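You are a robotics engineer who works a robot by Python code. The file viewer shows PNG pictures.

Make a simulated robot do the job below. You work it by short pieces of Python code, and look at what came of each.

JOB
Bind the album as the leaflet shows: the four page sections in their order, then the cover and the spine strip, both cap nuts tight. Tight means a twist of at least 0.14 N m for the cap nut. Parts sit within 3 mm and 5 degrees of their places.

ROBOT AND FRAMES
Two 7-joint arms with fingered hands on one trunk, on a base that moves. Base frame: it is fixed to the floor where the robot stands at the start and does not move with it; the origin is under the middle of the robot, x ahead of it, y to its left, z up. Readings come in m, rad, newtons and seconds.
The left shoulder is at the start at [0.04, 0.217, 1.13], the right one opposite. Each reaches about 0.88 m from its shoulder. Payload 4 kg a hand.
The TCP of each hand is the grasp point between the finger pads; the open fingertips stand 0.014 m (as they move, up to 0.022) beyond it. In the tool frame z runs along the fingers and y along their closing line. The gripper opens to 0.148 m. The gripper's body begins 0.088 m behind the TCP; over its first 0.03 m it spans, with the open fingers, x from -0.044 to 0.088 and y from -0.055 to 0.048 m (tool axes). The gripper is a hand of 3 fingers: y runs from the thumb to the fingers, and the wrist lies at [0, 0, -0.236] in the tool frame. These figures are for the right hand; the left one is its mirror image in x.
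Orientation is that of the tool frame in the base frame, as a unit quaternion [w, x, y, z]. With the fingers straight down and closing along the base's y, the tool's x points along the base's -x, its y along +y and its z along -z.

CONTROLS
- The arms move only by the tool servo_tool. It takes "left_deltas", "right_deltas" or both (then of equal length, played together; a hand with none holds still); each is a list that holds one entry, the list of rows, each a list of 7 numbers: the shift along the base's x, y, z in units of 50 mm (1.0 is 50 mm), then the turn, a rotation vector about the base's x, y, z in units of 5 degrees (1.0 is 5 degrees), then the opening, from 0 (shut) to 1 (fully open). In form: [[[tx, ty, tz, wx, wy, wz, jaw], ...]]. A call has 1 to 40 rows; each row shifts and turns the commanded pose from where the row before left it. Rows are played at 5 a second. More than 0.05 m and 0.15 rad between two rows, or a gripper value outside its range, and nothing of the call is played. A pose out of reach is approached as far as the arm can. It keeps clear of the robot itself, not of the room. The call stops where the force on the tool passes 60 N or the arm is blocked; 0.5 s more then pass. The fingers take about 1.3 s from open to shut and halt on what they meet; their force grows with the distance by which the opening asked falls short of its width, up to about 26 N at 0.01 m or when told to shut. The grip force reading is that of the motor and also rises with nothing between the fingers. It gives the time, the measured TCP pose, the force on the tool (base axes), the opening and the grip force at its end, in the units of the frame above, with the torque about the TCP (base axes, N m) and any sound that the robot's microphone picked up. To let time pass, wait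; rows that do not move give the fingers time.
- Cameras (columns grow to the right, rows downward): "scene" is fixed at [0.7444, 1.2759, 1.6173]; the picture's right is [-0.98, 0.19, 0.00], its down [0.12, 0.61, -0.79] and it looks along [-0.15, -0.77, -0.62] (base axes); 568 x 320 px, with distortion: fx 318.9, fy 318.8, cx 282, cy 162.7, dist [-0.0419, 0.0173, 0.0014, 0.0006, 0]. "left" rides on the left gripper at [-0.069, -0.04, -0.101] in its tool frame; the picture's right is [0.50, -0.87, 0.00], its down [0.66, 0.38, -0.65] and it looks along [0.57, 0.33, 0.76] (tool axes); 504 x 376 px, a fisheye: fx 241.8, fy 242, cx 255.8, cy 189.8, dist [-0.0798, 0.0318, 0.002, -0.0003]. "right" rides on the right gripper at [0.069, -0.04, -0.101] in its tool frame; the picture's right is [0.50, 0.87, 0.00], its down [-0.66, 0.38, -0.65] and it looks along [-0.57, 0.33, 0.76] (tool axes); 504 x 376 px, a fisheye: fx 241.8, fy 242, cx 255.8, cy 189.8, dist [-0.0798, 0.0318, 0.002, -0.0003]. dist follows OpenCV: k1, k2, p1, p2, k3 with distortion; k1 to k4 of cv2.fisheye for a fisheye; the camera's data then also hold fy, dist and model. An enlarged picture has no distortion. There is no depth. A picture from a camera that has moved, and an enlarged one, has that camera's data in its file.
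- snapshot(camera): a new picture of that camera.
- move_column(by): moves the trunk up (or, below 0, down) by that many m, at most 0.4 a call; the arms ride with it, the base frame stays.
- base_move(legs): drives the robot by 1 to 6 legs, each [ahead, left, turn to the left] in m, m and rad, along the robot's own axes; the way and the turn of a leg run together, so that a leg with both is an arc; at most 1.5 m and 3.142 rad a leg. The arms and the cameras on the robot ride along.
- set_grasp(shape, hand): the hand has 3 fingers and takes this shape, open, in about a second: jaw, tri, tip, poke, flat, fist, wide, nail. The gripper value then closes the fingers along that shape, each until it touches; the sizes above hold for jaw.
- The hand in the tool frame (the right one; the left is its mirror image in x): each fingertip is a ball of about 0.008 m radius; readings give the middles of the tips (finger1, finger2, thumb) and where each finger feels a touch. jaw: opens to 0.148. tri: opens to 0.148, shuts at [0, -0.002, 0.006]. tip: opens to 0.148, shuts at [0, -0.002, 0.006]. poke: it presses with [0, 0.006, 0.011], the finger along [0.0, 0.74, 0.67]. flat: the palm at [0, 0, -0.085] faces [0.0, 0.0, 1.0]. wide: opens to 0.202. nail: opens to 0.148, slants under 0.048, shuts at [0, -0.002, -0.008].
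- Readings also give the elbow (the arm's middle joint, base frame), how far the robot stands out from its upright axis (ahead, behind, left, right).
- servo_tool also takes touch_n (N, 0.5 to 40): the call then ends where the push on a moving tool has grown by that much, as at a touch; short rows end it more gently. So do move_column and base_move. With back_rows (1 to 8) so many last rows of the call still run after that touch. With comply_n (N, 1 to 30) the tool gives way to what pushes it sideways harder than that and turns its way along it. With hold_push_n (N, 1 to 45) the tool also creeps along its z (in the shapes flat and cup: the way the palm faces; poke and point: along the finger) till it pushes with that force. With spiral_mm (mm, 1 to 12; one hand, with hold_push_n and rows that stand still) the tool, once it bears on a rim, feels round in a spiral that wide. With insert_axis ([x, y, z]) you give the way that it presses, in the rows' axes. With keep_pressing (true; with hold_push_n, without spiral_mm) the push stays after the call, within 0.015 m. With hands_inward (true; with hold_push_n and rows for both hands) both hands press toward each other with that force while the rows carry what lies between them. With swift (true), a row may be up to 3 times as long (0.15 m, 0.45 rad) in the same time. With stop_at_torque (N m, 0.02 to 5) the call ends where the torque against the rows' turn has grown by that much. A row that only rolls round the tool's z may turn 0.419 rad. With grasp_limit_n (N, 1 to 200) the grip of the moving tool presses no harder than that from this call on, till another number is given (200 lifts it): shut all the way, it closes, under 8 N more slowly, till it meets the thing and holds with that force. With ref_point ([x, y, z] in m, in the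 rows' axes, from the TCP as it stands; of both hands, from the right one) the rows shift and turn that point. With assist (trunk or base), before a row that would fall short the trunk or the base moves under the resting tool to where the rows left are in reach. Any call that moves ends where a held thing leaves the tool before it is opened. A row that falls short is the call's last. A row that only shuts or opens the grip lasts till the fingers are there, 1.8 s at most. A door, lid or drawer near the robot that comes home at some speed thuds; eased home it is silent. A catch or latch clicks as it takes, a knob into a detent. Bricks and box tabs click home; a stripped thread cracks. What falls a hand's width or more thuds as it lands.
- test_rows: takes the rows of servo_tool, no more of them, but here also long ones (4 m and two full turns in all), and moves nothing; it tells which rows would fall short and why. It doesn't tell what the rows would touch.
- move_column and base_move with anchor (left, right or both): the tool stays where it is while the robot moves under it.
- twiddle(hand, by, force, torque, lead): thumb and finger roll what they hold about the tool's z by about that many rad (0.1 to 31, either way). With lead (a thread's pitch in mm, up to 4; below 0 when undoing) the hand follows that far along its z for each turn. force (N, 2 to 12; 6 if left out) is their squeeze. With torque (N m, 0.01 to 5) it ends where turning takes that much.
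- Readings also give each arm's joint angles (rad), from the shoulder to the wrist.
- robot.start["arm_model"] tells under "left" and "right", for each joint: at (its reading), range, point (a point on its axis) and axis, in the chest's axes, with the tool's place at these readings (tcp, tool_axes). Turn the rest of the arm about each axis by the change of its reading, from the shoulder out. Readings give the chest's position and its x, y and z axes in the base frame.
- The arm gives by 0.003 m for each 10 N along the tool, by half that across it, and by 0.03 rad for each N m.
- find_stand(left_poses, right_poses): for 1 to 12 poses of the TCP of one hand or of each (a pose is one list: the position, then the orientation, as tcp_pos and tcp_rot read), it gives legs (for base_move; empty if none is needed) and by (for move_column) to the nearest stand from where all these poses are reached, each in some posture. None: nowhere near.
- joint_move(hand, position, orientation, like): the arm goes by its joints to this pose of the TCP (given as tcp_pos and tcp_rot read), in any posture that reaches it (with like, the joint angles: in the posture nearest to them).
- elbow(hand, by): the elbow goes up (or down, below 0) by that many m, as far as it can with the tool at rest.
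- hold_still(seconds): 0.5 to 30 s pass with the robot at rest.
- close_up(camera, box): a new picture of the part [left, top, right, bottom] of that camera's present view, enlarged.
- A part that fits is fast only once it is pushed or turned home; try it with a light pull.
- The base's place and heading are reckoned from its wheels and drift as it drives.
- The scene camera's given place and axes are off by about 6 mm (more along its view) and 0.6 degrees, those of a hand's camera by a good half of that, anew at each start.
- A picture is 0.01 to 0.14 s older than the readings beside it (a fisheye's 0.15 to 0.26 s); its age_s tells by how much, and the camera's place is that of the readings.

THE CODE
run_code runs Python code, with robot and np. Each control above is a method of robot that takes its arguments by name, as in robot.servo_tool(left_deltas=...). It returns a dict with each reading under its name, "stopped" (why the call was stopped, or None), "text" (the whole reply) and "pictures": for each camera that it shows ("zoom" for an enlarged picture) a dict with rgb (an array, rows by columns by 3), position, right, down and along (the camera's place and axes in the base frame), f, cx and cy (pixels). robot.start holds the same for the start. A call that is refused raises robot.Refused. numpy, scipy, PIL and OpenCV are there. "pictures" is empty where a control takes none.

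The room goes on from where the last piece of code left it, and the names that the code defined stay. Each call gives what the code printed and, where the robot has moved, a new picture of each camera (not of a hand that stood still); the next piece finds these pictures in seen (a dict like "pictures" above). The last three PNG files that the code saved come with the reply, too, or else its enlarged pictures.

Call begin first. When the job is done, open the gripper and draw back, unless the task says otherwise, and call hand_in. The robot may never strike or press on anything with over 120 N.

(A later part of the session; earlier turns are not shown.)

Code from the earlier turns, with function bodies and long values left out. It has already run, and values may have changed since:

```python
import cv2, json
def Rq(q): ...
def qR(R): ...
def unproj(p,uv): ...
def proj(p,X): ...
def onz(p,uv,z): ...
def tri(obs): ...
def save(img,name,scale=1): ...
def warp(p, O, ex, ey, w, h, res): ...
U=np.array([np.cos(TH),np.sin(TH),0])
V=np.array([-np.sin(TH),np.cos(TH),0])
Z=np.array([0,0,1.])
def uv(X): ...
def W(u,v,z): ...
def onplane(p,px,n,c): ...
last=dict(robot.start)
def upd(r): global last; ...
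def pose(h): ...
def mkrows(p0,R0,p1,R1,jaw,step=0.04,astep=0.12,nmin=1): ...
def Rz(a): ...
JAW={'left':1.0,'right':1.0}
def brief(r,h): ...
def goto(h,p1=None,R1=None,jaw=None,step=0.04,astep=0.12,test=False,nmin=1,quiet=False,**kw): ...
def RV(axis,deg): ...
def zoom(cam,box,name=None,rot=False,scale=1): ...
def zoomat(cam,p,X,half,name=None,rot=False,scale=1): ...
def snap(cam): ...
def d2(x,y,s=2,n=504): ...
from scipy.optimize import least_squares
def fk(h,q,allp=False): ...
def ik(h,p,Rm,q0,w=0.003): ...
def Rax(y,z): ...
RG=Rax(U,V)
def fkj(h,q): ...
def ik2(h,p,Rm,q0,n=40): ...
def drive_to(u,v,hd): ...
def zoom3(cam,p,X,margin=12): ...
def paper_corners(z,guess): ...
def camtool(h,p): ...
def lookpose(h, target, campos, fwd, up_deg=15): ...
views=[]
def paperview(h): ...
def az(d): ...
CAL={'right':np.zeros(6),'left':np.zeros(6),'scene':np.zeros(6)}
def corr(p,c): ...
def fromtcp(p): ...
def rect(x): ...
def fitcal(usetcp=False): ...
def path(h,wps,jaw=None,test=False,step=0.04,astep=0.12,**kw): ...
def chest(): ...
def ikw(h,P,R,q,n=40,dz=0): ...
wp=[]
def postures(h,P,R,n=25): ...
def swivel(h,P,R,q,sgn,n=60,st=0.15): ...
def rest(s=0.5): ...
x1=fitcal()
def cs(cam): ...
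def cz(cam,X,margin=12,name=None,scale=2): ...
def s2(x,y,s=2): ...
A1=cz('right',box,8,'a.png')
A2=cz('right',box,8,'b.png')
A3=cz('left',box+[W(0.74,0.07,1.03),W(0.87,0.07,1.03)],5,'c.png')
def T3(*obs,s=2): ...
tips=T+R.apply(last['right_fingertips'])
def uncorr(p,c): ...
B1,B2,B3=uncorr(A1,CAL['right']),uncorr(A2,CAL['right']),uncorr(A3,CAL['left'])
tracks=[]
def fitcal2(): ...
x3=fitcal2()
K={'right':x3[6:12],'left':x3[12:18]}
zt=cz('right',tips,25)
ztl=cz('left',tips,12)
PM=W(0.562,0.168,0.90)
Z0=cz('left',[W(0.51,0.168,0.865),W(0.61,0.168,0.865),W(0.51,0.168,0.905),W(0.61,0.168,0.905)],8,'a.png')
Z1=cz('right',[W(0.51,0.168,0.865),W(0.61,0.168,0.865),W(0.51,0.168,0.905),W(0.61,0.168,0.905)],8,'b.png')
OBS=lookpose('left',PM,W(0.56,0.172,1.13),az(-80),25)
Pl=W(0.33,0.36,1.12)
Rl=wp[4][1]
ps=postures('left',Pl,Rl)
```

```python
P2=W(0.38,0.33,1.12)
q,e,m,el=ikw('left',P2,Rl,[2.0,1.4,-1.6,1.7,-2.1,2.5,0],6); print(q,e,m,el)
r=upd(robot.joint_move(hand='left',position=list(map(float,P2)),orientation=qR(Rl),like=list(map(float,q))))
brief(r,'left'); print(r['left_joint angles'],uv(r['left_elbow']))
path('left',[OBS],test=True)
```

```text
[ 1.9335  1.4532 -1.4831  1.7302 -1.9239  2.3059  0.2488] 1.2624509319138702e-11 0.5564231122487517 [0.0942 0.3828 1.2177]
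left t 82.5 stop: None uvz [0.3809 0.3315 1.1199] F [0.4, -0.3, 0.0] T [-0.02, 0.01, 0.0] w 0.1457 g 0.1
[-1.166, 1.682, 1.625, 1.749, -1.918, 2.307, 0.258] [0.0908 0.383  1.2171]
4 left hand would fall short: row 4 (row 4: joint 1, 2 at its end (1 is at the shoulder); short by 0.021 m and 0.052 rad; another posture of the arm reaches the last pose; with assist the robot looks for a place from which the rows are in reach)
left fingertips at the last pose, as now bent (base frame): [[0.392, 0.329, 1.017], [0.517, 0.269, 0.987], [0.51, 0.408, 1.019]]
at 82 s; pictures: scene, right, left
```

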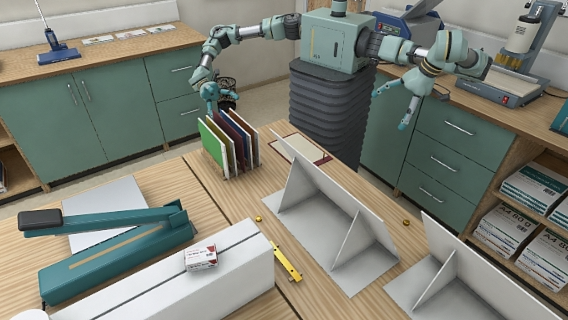

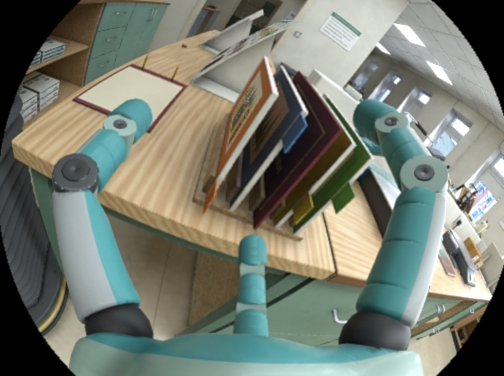

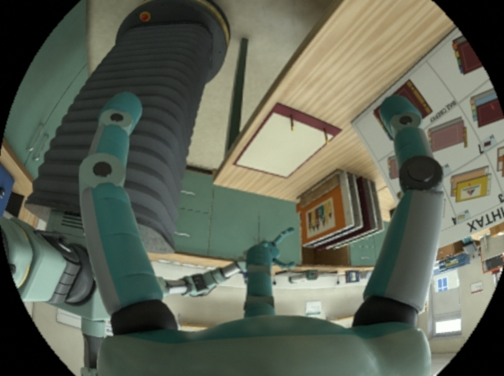

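```python
Rt_=RV(U,40)*Rl; print(uv(Rt_.apply([0,0,1])))
r=path('left',[(W(0.30,0.42,1.05),Rt_)])
r=upd(robot.elbow(hand='left',by=-0.12)); print(r['left_joint angles'],uv(r['left_elbow']),r['stopped'])
path('left',[(W(0.45,0.3,1.08),OBS[1]),(OBS[0]+0.05*Z,OBS[1]),OBS],test=True)
```

```text
[ 0.1501  0.3273 -0.9329]
left t 84.3 stop: None uvz [0.3014 0.4186 1.0501] F [0.7, 0.8, 0.2] T [0.02, 0.0, 0.04] w 0.1457 g 0.1
   q [-0.956, 1.396, 1.375, 2.21, -2.648, 2.344, 0.119] elbow [0.0059 0.3624 1.1621]
[-0.508, 1.36, 1.007, 2.215, -2.852, 2.566, -0.07] [0.019  0.3651 1.1314] None
6 left hand would fall short: row 5, 6 (row 5: joint 1, 2 at its end (1 is at the shoulder); short by 0.022 m and 0.0 rad; another posture of the arm reaches the last pose; with assist the robot looks for a place from which the rows are in reach)
left fingertips at the last pose, as now bent (base frame): [[0.39, 0.329, 1.017], [0.516, 0.27, 0.986], [0.509, 0.408, 1.018]]
at 86 s; pictures: scene, left
```

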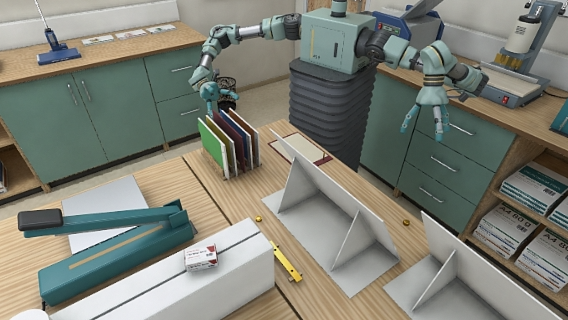

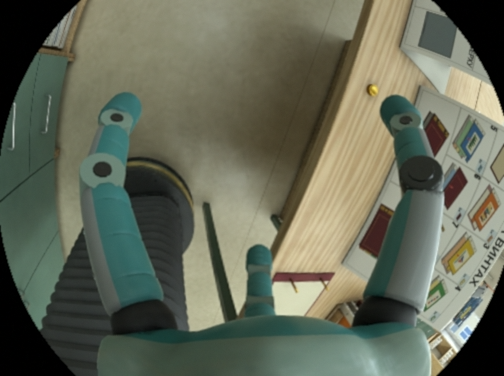

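```python
P2=W(0.50,0.2,1.12); R2=RV(V,-30)*OBS[1]
q,e,m,el=ikw('left',P2,R2,[1.3,0.9,-1.2,2.0,-2.0,2.0,0.5],8); print(q,e,m,el)
q0=np.array(last['left_joint angles']); O,A=chest()
for t in np.linspace(0,1,6):
    T,Rt,J,pts=fkj('left',q0+(q-q0)*t); print(uv(A.T@T+O),uv(A.T@pts[3]+O))
```

```text
[ 1.8472  1.0334 -1.3568  2.3548 -2.4675  2.189   0.9652] 2.6608409897262162e-14 0.15848795174916042 [0.2419 0.3648 1.2519]
[0.298  0.4139 1.0527] [0.0193 0.3617 1.1348]
[0.3466 0.3741 1.0291] [0.0536 0.3653 1.102 ]
[0.4082 0.3206 1.0291] [0.1095 0.3716 1.091 ]
[0.4617 0.2629 1.0514] [0.1722 0.3766 1.1134]
[0.493  0.2171 1.0846] [0.2224 0.3756 1.1704]
[0.5  0.2  1.12] [0.2419 0.3648 1.2519]
at 86 s; pictures: none, as the robot has not moved
```

```python
r=upd(robot.joint_move(hand='left',position=list(map(float,P2)),orientation=qR(R2),like=list(map(float,q))))
brief(r,'left'); print(r['left_joint angles'],uv(r['left_elbow']))
path('left',[OBS],test=True)
```

```text
left t 90.9 stop: None uvz [0.5003 0.1997 1.1201] F [-0.8, 0.1, 0.5] T [0.02, 0.04, -0.04] w 0.1457 g 0.0
[1.836, 1.026, -1.326, 2.37, -2.478, 2.222, 0.96] [0.2457 0.3693 1.248 ]
2 every row is in reach
left fingertips at the last pose, as now bent (base frame): [[0.391, 0.331, 1.017], [0.517, 0.271, 0.986], [0.51, 0.41, 1.018]]
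at 91 s; pictures: scene, right, left
```

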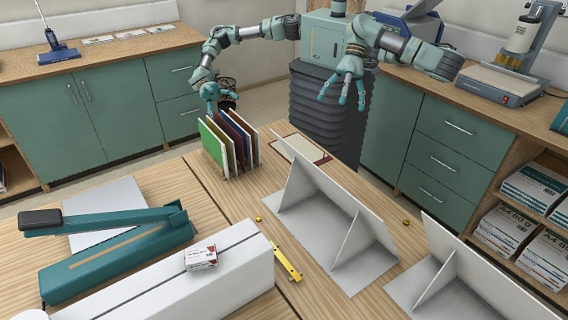

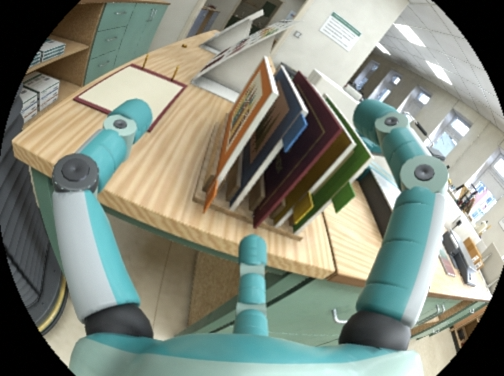

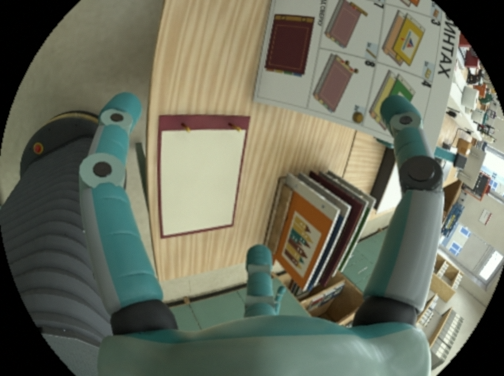

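```python
A1,A2,A3=corr(B1,CAL['right']),corr(B2,CAL['right']),corr(B3,CAL['left'])
print('divider',*T3((A1,(304,599)),(A2,(267,678))),*T3((A1,(322,603)),(A2,(281,685))),*T3((A1,(415,638)),(A2,(355,719))))
ORK=lookpose('left',W(0.77,-0.15,0.95),W(0.76,-0.04,1.26),az(-70),20); print(uv(ORK[0]))
r=path('left',[(W(0.6,0.05,1.18),ORK[1]),ORK])
def gp(G,R,y=-0.0047): return np.array(G)-R.apply([0,y,0.006])
Ry=Rz(-20)*RG
r=path('right',[(W(0.74,-0.24,1.0),RG)],jaw=0.16)
r=path('right',[(gp(W(0.753,-0.2,0.934),Ry),Ry)],step=0.02); rest(1.0)
print(last['right_fingertips'],last['right_width'])
def tipsw(h):
    T,R=pose(h); return T+R.apply(last[h+'_fingertips'])
print(uv(tipsw('right')))
z=cz('left',[W(0.72,-0.24,0.934),W(0.82,-0.1,0.934),W(0.75,-0.138,1.02)],8,'a.png')
z=cz('right',[W(0.73,-0.2,0.90),W(0.8,-0.13,0.9),W(0.75,-0.138,1.0)],8,'b.png')
```

```text
divider [ 0.7743 -0.1277  0.9018] [0.0, 0.0] [ 0.7802 -0.1253  0.8996] [0.0001, 0.0001] [ 0.8083 -0.1265  0.8997] [0.0002, 0.0002]
[ 0.7758 -0.1154  1.158 ]
left t 94.0 stop: None uvz [ 0.7264 -0.0658  1.1668] F [-0.3, 0.6, 0.6] T [-0.04, 0.01, 0.03] w 0.1457 g 0.0
   q [1.963, -0.358, -1.785, 0.155, -2.182, 2.567, 0.079] elbow [ 0.4812 -0.0358  1.3074]
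   off by [-0.0494  0.0496  0.0088] 0.4 deg
right t 94.8 stop: None uvz [ 0.7406 -0.2404  1.0001] F [0.2, 0.6, -0.8] T [-0.01, -0.01, -0.01] w 0.0877 g 0.0
   q [1.285, 1.089, -1.766, 1.534, -2.578, -1.021, -0.333] elbow [ 0.5397 -0.6297  1.1277]
right t 96.6 stop: None uvz [ 0.7532 -0.2039  0.9348] F [0.3, -0.9, 0.7] T [0.01, 0.01, 0.01] w 0.0225 g 0.0
   q [0.909, 1.042, -1.468, 1.707, -2.288, -0.517, -1.044] elbow [ 0.5184 -0.6271  1.0598]
   off by [-0.0022  0.0033  0.0008] 0.3 deg
[[0.0173, 0.0098, 0.0062], [-0.0167, 0.0095, 0.0057], [0.0004, -0.0201, 0.0057]] 0.0238
[[ 0.7649 -0.2014  0.9521]
 [ 0.7643 -0.2018  0.9181]
 [ 0.7366 -0.1916  0.9352]]
at 98 s; pictures: scene, right, left, a.png, b.png
```

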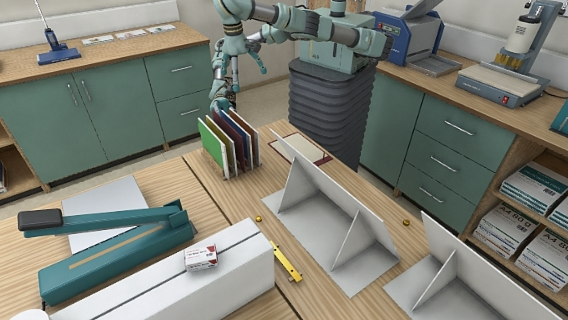

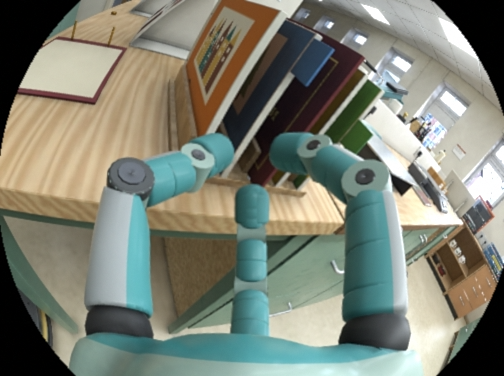

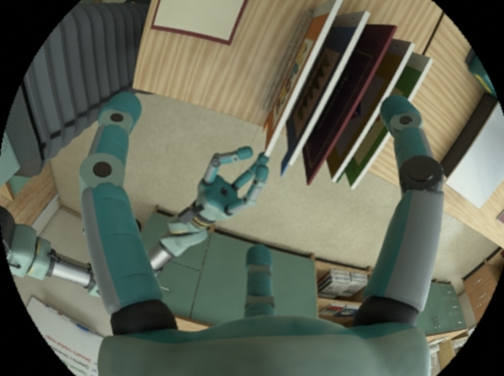

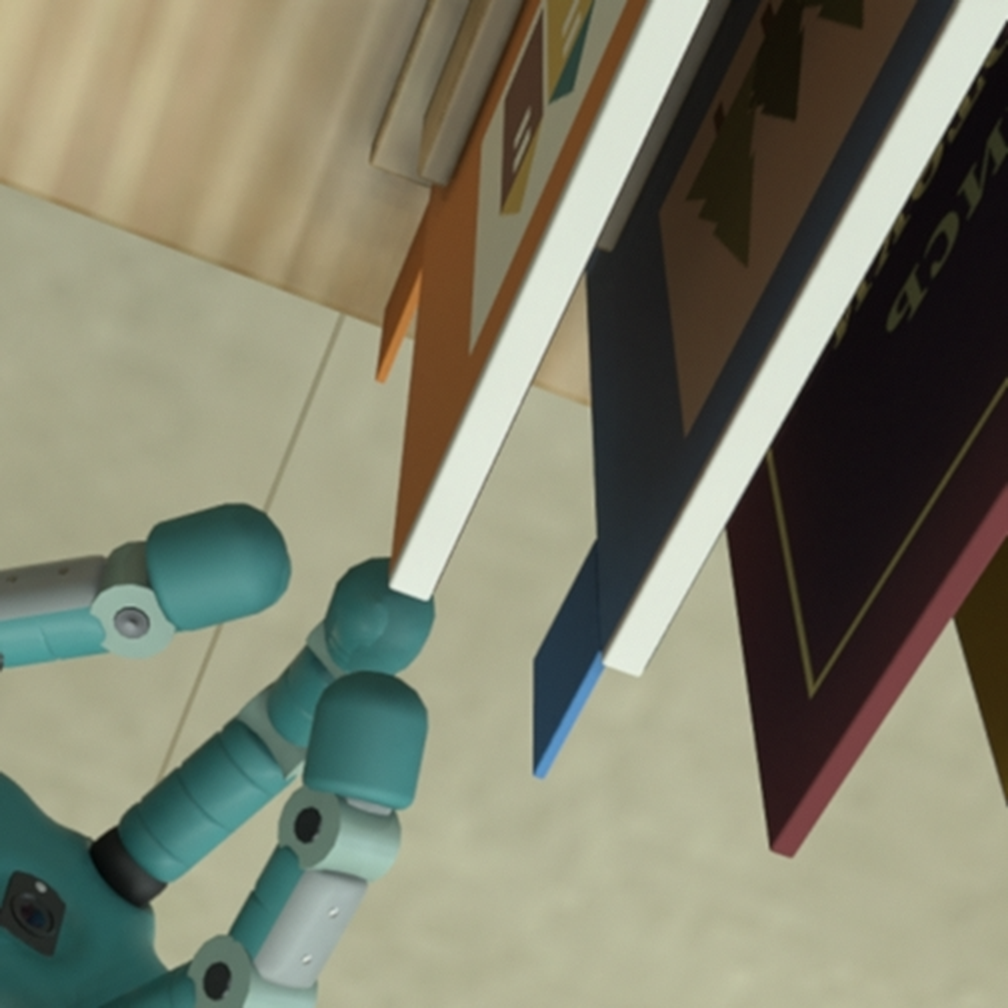

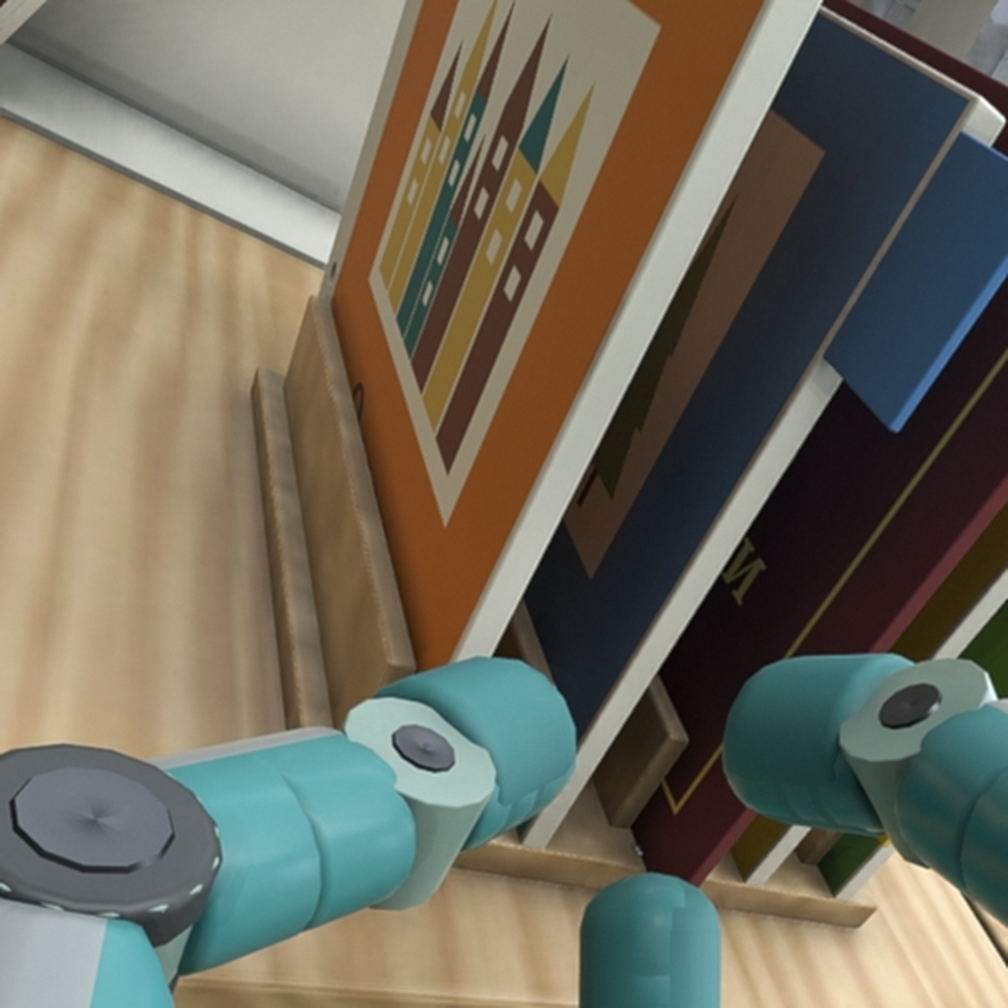

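```python
def fine(h,P,R,jaw=None,tol=0.0008,atol=0.35,n=2,**kw):
    for i in range(n):
        rest(); p,Q=pose(h)
        if np.linalg.norm(p-P)<tol and np.degrees((Q*R.inv()).magnitude())<atol and (jaw is None or jaw==JAW[h]): break
        r=goto(h,P,R,jaw=jaw,step=0.01,astep=0.05,nmin=2,quiet=True,**kw)
        if r['stopped']: print('STOP',r['stopped']); break
    r=rest(); p,Q=pose(h); print(h,'at',uv(p),'err mm',(1000*uv(p-P)).round(1),'deg',np.degrees(uv((Q*R.inv()).as_rotvec())).round(2),'F',r[h+'_force'])
    return r
def shift(h,d,n=None,jaw=None,rot=None,step=0.01,**kw):
    d=np.array(d,float); rv=np.zeros(3) if rot is None else rot.as_rotvec()
    if n is None: n=max(1,int(np.ceil(np.linalg.norm(d)/step)),int(np.ceil(np.linalg.norm(rv)/0.06)))
    if jaw is not None: JAW[h]=jaw
    rows=[[*map(float,d/n/0.05),*map(float,np.degrees(rv)/n/5),float(JAW[h])]]*n
    r=upd(robot.servo_tool(**{h+'_deltas':[rows]},**kw)); brief(r,h)
    for l in r['text'].split('\n'):
        if any(k in l for k in ('sound','touch','slid','slip','felt','feel','heard')): print('   ',l)
    return r
fine('right',gp(W(0.753,-0.175,0.936),Ry,-0.0055),Ry,jaw=0.2)
print(uv(tipsw('right')))
```

```text
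right at [ 0.7571 -0.1823  0.9371] err mm [1.  0.2 1.1] deg [-0.02 -0.36  0.14] F [1.2, -1.0, -0.1]
[[ 0.7701 -0.1805  0.9568]
 [ 0.7699 -0.1803  0.9178]
 [ 0.7381 -0.1692  0.9372]]
at 101 s; pictures: scene, right
```

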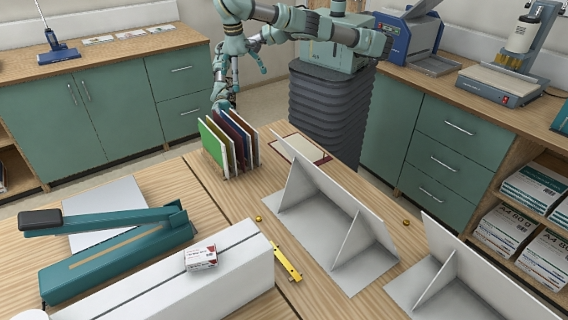

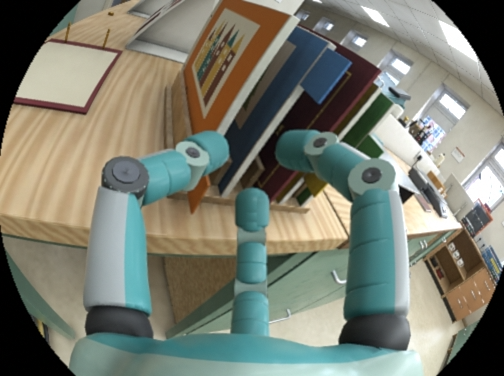

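```python
r=shift('right',W(-0.0015,0.03,-0.002),touch_n=3)
if not r['stopped']: r=shift('right',W(0,0.021,0),touch_n=3,step=0.005)
rest(); print(uv(tipsw('right'))); print(r['text'])
z=cz('left',[W(0.72,-0.2,0.934),W(0.82,-0.1,0.934),W(0.75,-0.138,1.02)],8,'a.png')
z=cz('right',[W(0.73,-0.15,0.90),W(0.8,-0.13,0.9),W(0.75,-0.138,1.0),W(0.78,-0.165,1.0)],8,'b.png')
```

```text
right t 103.1 stop: None uvz [ 0.7553 -0.1536  0.9347] F [0.3, 0.5, -0.1] T [-0.03, -0.02, 0.02] w 0.0296 g 0.0
right t 105.4 stop: None uvz [ 0.7547 -0.1308  0.9343] F [-0.7, -1.1, -0.1] T [0.0, 0.02, 0.02] w 0.0296 g 0.1
[[ 0.7679 -0.1288  0.9544]
 [ 0.7677 -0.1287  0.9154]
 [ 0.7358 -0.1175  0.9347]]
time_s: 105.4
left_tcp_pos: [0.6932, 0.2266, 1.1667]
left_tcp_rot: [0.022, 0.989, -0.143, -0.038]
left_force: [0.1, 0.0, -0.5]
left_wrist_torque: [-0.02, 0.01, 0.02]
left_width: 0.1457
left_finger_force: 0.1
left_shape: jaw
left_fingertips: [[-0.0715, 0.041, 0.0057], [0.0709, 0.0411, 0.0059], [0.0007, -0.0816, 0.0065]]
left_joint angles: [1.963, -0.356, -1.784, 0.161, -2.18, 2.566, 0.084]
left_elbow: [0.454, 0.1589, 1.3118]
right_tcp_pos: [0.7449, 0.1784, 0.9343]
right_tcp_rot: [-0.513, 0.484, 0.515, 0.488]
right_force: [-0.7, -1.1, -0.1]
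right_wrist_torque: [0.0, 0.02, 0.02]
right_width: 0.0296
right_finger_force: 0.1
right_shape: jaw
right_fingertips: [[0.0196, 0.0117, 0.0062], [-0.0194, 0.0112, 0.0062], [0.0002, -0.0224, 0.0059]]
right_joint angles: [0.862, 0.876, -1.356, 1.695, -2.255, -0.333, -1.23]
right_elbow: [0.7241, -0.3219, 1.026]
right joints allow a turn about the tool's z of: [4.363, -2.269]
trunk travel left (down, up): [-0.36, 0.146]
robot x, y, heading: [0.2307, -0.1145, 0.713]
stands out: [0.656, 0.276, 0.285, 0.554]
chest position: [0.235, -0.1125, 1.1867]
chest axes: [[0.7571, 0.6533, -0.0047], [-0.6533, 0.7571, 0.0019], [0.0048, 0.0016, 1.0]]
at 106 s; pictures: scene, right, a.png, b.png
```

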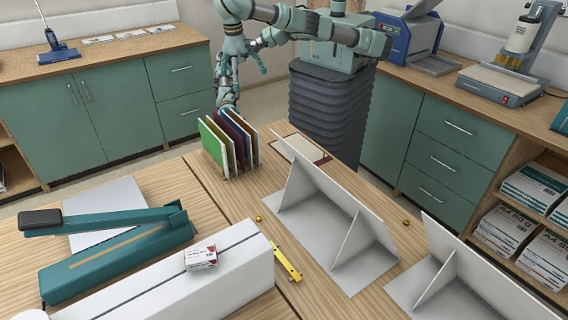

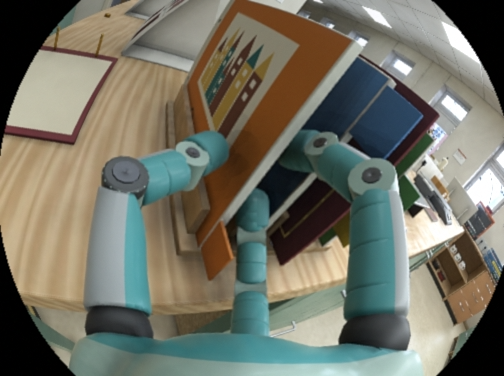

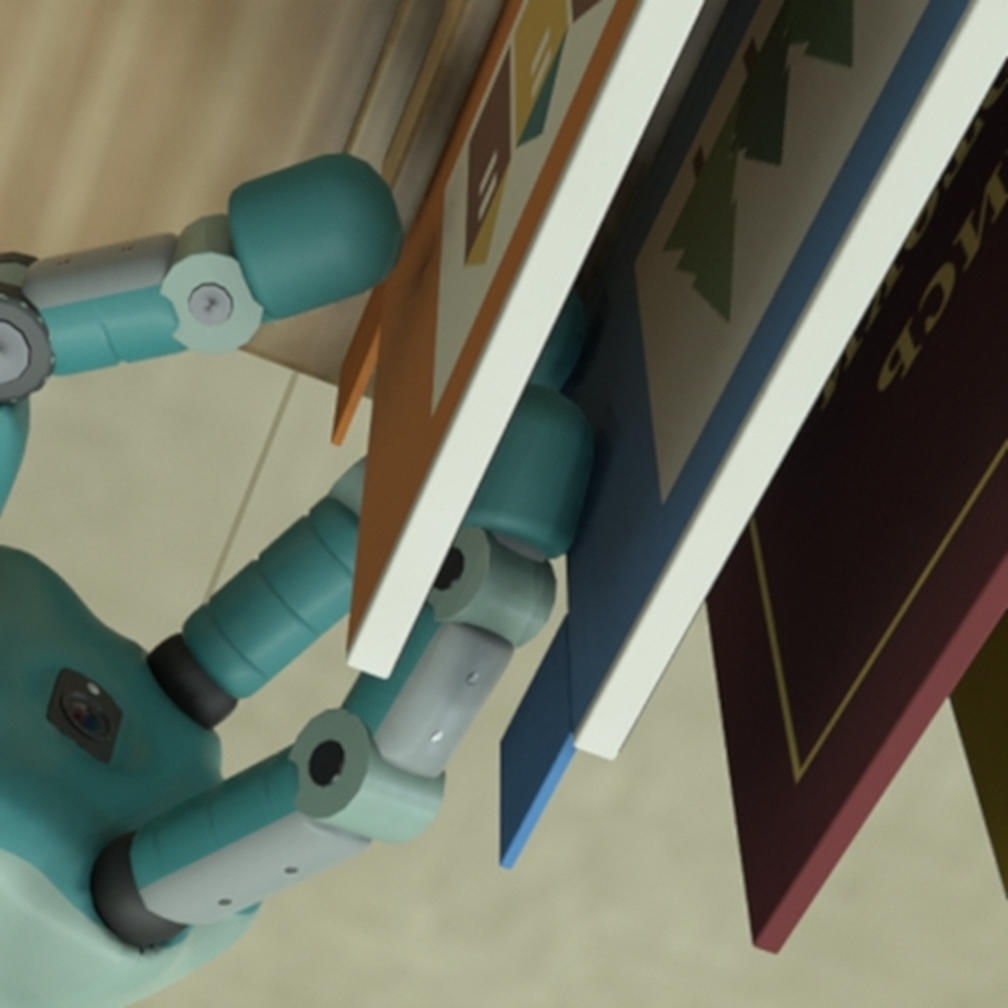

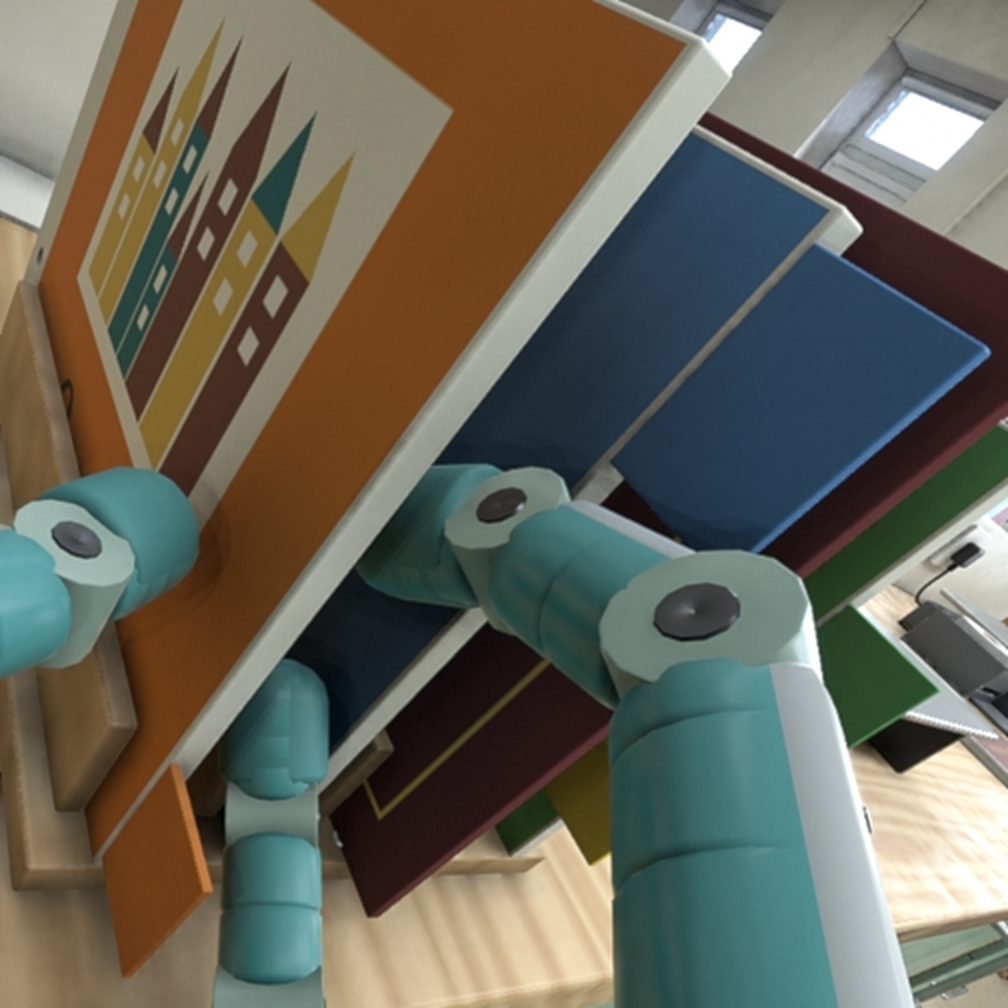

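```python
r=shift('right',[0,0,0],n=2,jaw=0.0,grasp_limit_n=6); print(r['right_fingertips'])
r=shift('right',W(0,-0.05,0.001),step=0.008); rest(); print(uv(tipsw('right')))
z=cz('left',[W(0.72,-0.24,0.934),W(0.82,-0.1,0.934),W(0.75,-0.138,1.02),W(0.75,0.07,1.02)],8,'a.png')
```

```text
right t 107.6 stop: None uvz [ 0.7547 -0.1305  0.9347] F [0.2, 0.2, -0.1] T [0.0, -0.01, 0.04] w 0.0067 g 6.1
    right_touch: [-, -, [-0.0001, -0.0099, 0.0075]]
[[0.0077, 0.0034, 0.0058], [-0.0059, 0.0048, 0.0055], [-0.0003, -0.0149, 0.0062]]
right t 109.5 stop: None uvz [ 0.7548 -0.1802  0.9349] F [0.1, -0.2, -1.0] T [-0.05, -0.01, 0.05] w 0.0058 g 6.1
    right_touch: [-, -, [-0.0006, -0.0093, 0.0075]]
[[ 0.7606 -0.1761  0.9407]
 [ 0.7615 -0.1768  0.9291]
 [ 0.7432 -0.1694  0.9346]]
at 110 s; pictures: scene, right, a.png
```

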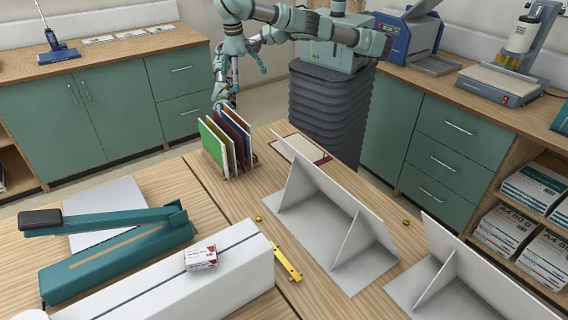

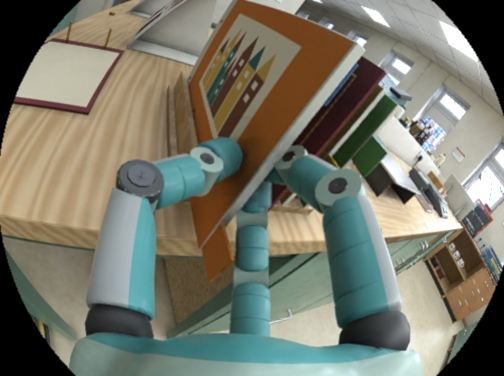

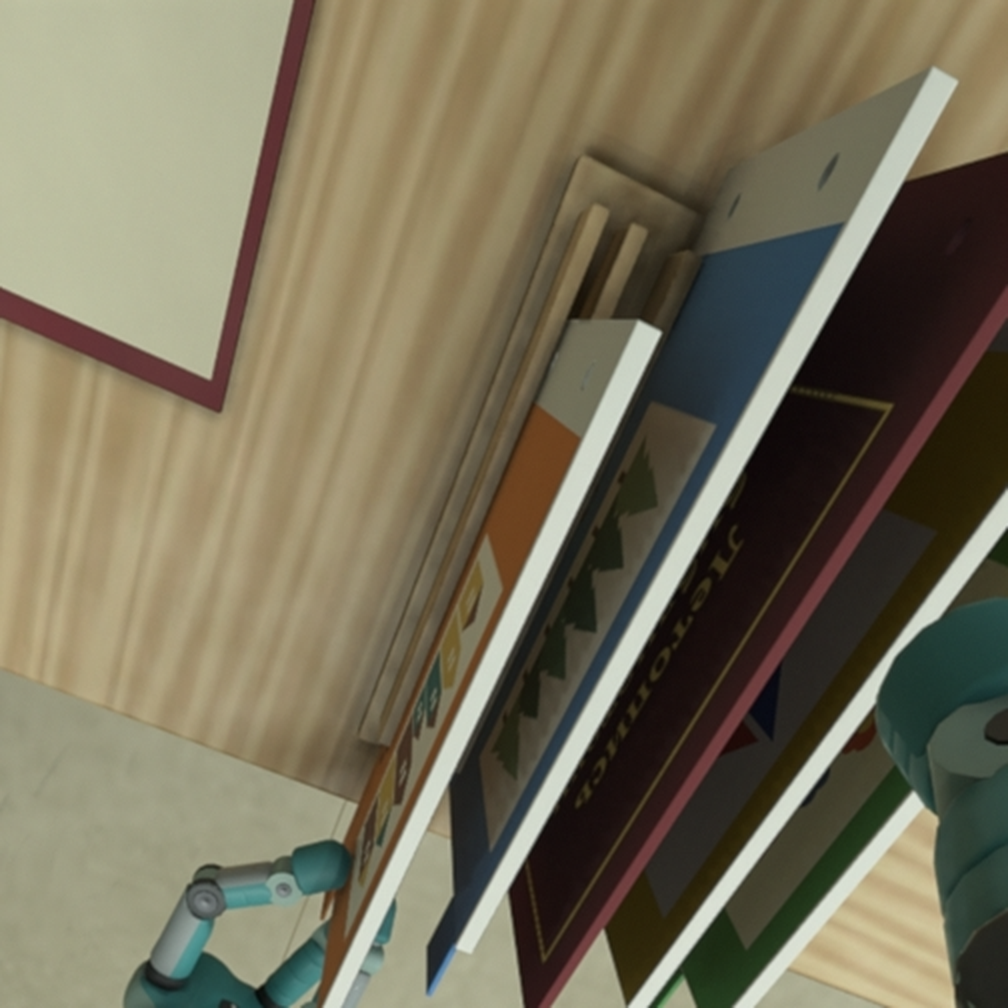

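```python
r=shift('right',W(0,-0.02,0),step=0.008)
r=shift('right',[0,0,0],n=3,jaw=0.22)
rest()
z=cz('left',[W(0.72,-0.25,0.934),W(0.82,-0.1,0.934),W(0.75,-0.138,1.02),W(0.75,-0.22,1.02)],8)
r=goto('right',gp(W(0.753,-0.195,0.944),RG,-0.0055),RG,step=0.005,astep=0.05,touch_n=4)
fine('right',gp(W(0.753,-0.173,0.944),RG,-0.0055),RG,touch_n=4)
print(uv(tipsw('right')))
za=cz('left',[W(0.72,-0.25,0.934),W(0.82,-0.1,0.934),W(0.75,-0.138,1.02),W(0.75,-0.22,1.02)],8,'a.png')
```

```text
right t 111.9 stop: None uvz [ 0.7542 -0.2005  0.9341] F [-1.1, 0.1, -0.3] T [0.04, -0.02, 0.01] w 0.0058 g 5.6
    right_touch: [-, -, [0.0006, -0.0093, 0.0087]]
right t 113.3 stop: None uvz [ 0.7544 -0.2012  0.936 ] F [0.2, -0.1, -0.5] T [-0.02, -0.01, -0.02] w 0.034 g 0.1
right t 116.3 stop: None uvz [ 0.7605 -0.2001  0.942 ] F [0.7, 0.6, -0.6] T [-0.02, 0.0, -0.02] w 0.034 g 0.0
right at [ 0.7589 -0.1792  0.9448] err mm [ 0.4 -0.2  0.8] deg [-0.45 -0.2   0.06] F [-0.6, 0.2, 0.8]
[[ 0.7711 -0.1735  0.9659]
 [ 0.7708 -0.173   0.9238]
 [ 0.7344 -0.1736  0.9449]]
at 120 s; pictures: scene, right, a.png
```

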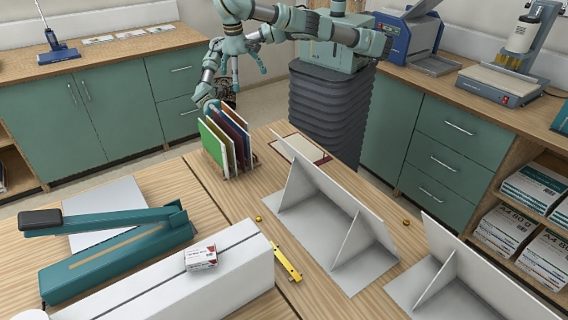

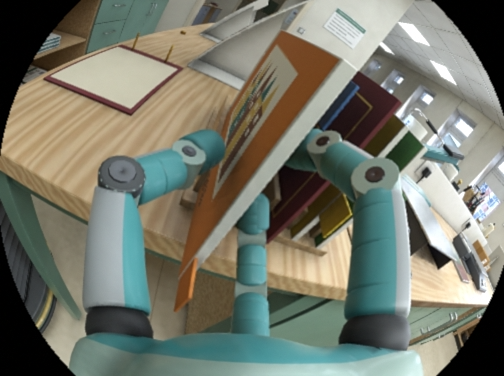

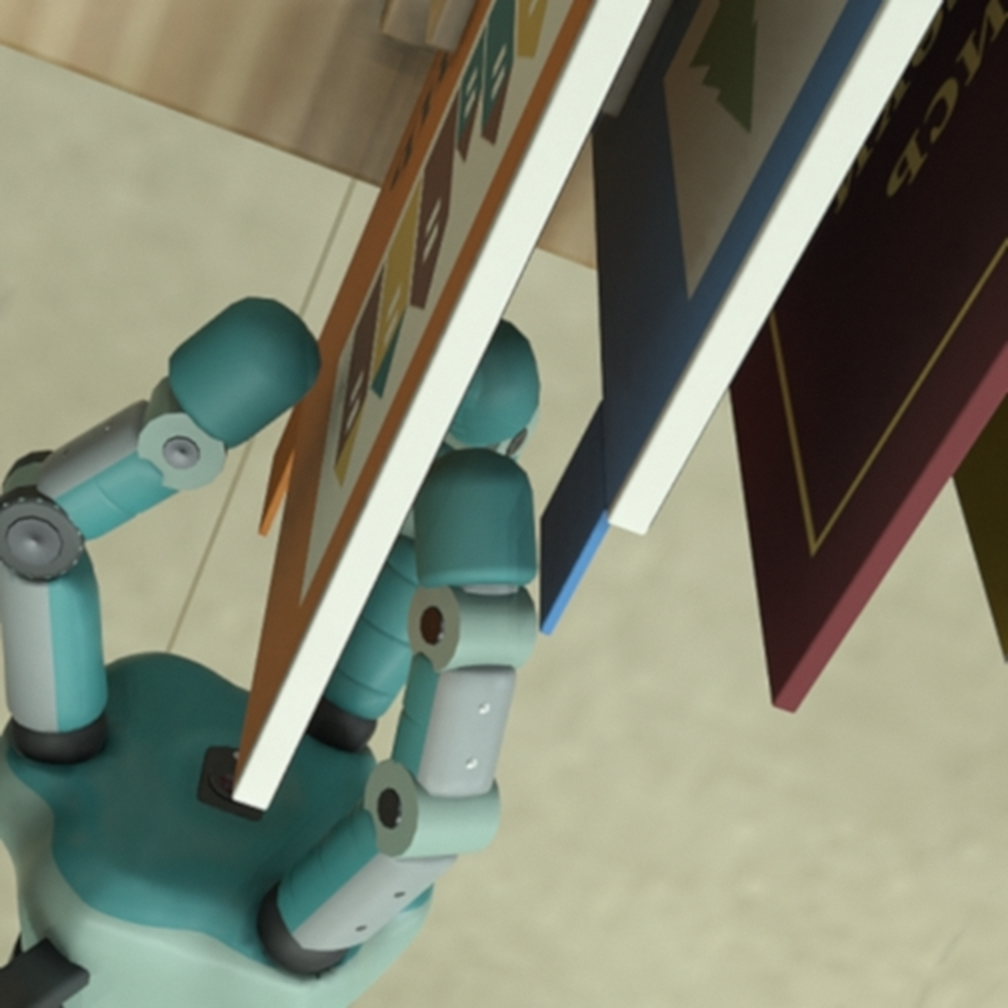

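```python
r=rest(2); print(r['right_force'],r['right_wrist_torque'])
r=shift('right',W(-0.0015,0,0),n=1,jaw=0.16)
r=shift('right',[0,0,0],n=3,jaw=0.0,grasp_limit_n=200); print(r['right_fingertips'])
r=rest(1); print(r['right_force'],r['right_wrist_torque'],r['right_fingertips'])
p0=cs('right')
r=shift('right',W(0,0,0.015),step=0.004)
r=rest(2); print(r['right_force'],r['right_wrist_torque'],r['right_fingertips'],r['right_finger_force'])
p1=cs('right')
save(np.hstack([p0['rgb'],p1['rgb']]),'a.png',1.5)
```

```text
[0.1, 0.9, 0.4] [0.01, 0.0, 0.02]
right t 122.7 stop: None uvz [ 0.7579 -0.1779  0.9442] F [0.6, 0.0, -0.4] T [-0.02, 0.05, 0.01] w 0.0244 g 0.1
right t 124.5 stop: None uvz [ 0.7579 -0.1776  0.9442] F [-0.3, -0.1, 0.3] T [-0.05, -0.04, 0.0] w 0.0054 g 26.4
    right_touch: [-, -, [0.0005, -0.0068, 0.0051]]
[[0.0062, 0.0047, 0.0054], [-0.0049, 0.0039, 0.0051], [-0.0002, -0.0117, 0.0056]]
[-0.6, -0.2, -0.1] [0.0, 0.01, -0.02] [[0.0062, 0.0047, 0.0054], [-0.0049, 0.0039, 0.0051], [-0.0002, -0.0117, 0.0056]]
right t 126.8 stop: None uvz [ 0.7569 -0.1786  0.9582] F [-0.5, 0.2, -0.9] T [-0.04, -0.02, 0.0] w 0.0051 g 25.7
    right_touch: [-, -, [0.0003, -0.0067, 0.0046]]
[0.9, 0.3, -1.1] [-0.03, -0.01, 0.0] [[0.0062, 0.0047, 0.0054], [-0.0049, 0.0039, 0.0051], [-0.0002, -0.0117, 0.0056]] 26.1
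at 129 s; pictures: scene, right, a.png
```

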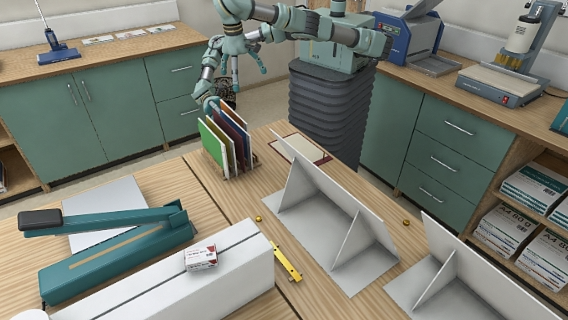

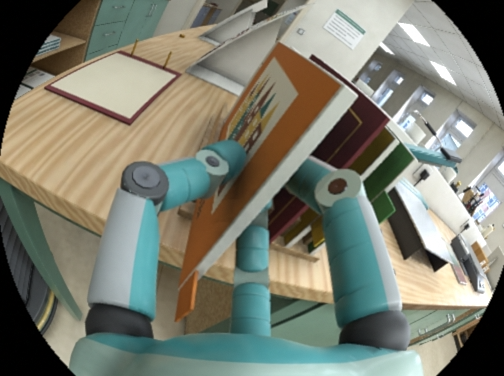

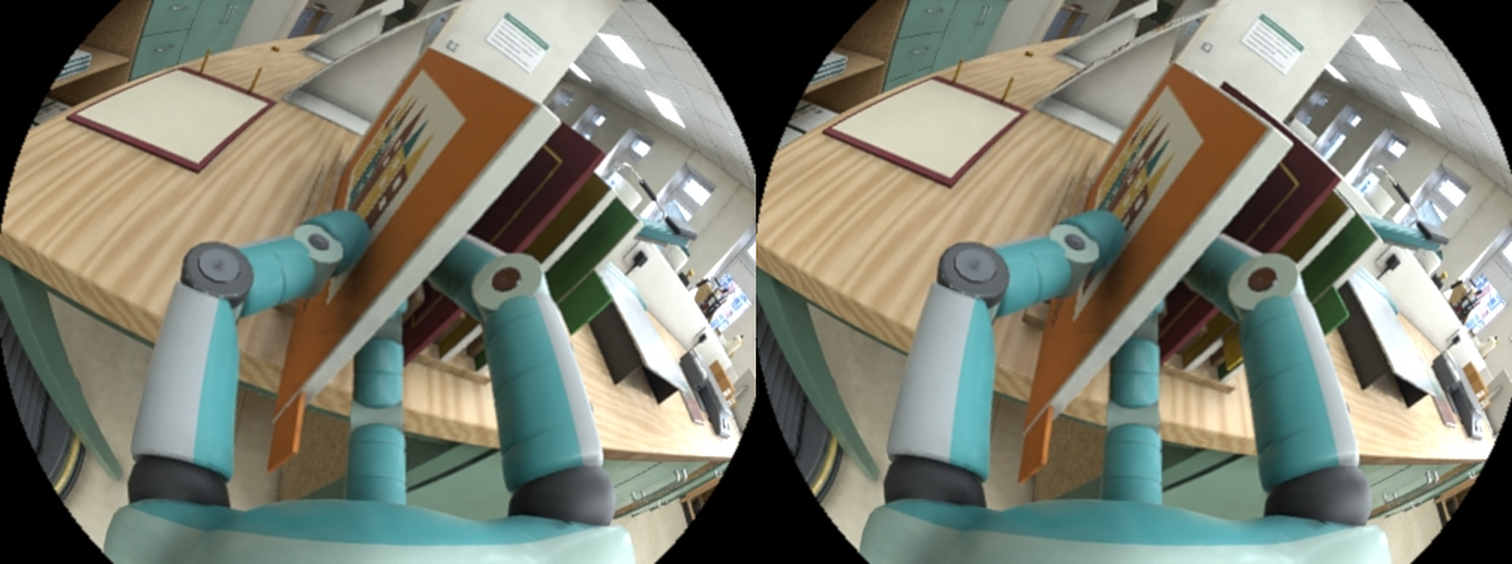

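```python
def platepts(p,pts,y=-0.0068):
    T,R=pose('right'); n=R.apply([0,1,0]); X=onplane(p,pts,n,n@T+y); return R.inv().apply(X-T)
def s15(x,y,off=0): return ((x-off+0.5)/1.5-0.5,(y+0.5)/1.5-0.5)
print(platepts(p1,[s15(534,104),s15(430,49),s15(268,470)]))
print(platepts(p1,[s15(1270,122,756),s15(1176,63,756),s15(1019,481,756)]))
bx=[W(0.75,-0.24,0.87),W(0.75,0.02,0.87),W(0.75,-0.24,1.05),W(0.75,0.02,1.05)]
ORK2=lookpose('left',W(0.75,-0.1,0.95),W(0.53,0.0,1.15),az(-30),15)
r=path('left',[(W(0.62,0.0,1.17),ORK2[1]),ORK2]); rest()
z1=cz('left',bx,4,'a.png')
r=shift('right',W(0,0,0.008),step=0.002); r=rest(3); print(r['right_force'],r['right_wrist_torque'],r['right_fingertips'])
z2=cz('left',bx,4,'b.png')
```

```text
[[ 0.0738 -0.0068 -0.0321]
 [ 0.0743 -0.0068  0.1485]
 [-0.0813 -0.0068 -0.0521]]
[[ 0.068  -0.0068 -0.0299]
 [ 0.0618 -0.0068  0.1491]
 [-0.0887 -0.0068 -0.0559]]
left t 132.6 stop: None uvz [ 0.6254 -0.0526  1.0895] F [-0.3, 0.3, -0.6] T [-0.01, 0.0, -0.04] w 0.1457 g 0.0
   q [1.665, 0.379, -1.292, 2.002, -2.381, 1.951, 2.208] elbow [0.4382 0.229  1.2338]
   off by [-0.0056 -0.0002 -0.0022] 0.3 deg
right t 134.5 stop: None uvz [ 0.7584 -0.1786  0.9669] F [0.3, -0.2, -1.1] T [-0.05, 0.0, -0.01] w 0.0051 g 25.7
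    right_touch: [-, -, [0.0004, -0.0067, 0.0055]]
[-0.4, -0.2, -1.3] [-0.06, -0.05, 0.05] [[0.0062, 0.0047, 0.0054], [-0.0049, 0.0039, 0.0051], [-0.0002, -0.0117, 0.0056]]
at 138 s; pictures: scene, right, left, a.png, b.png
```

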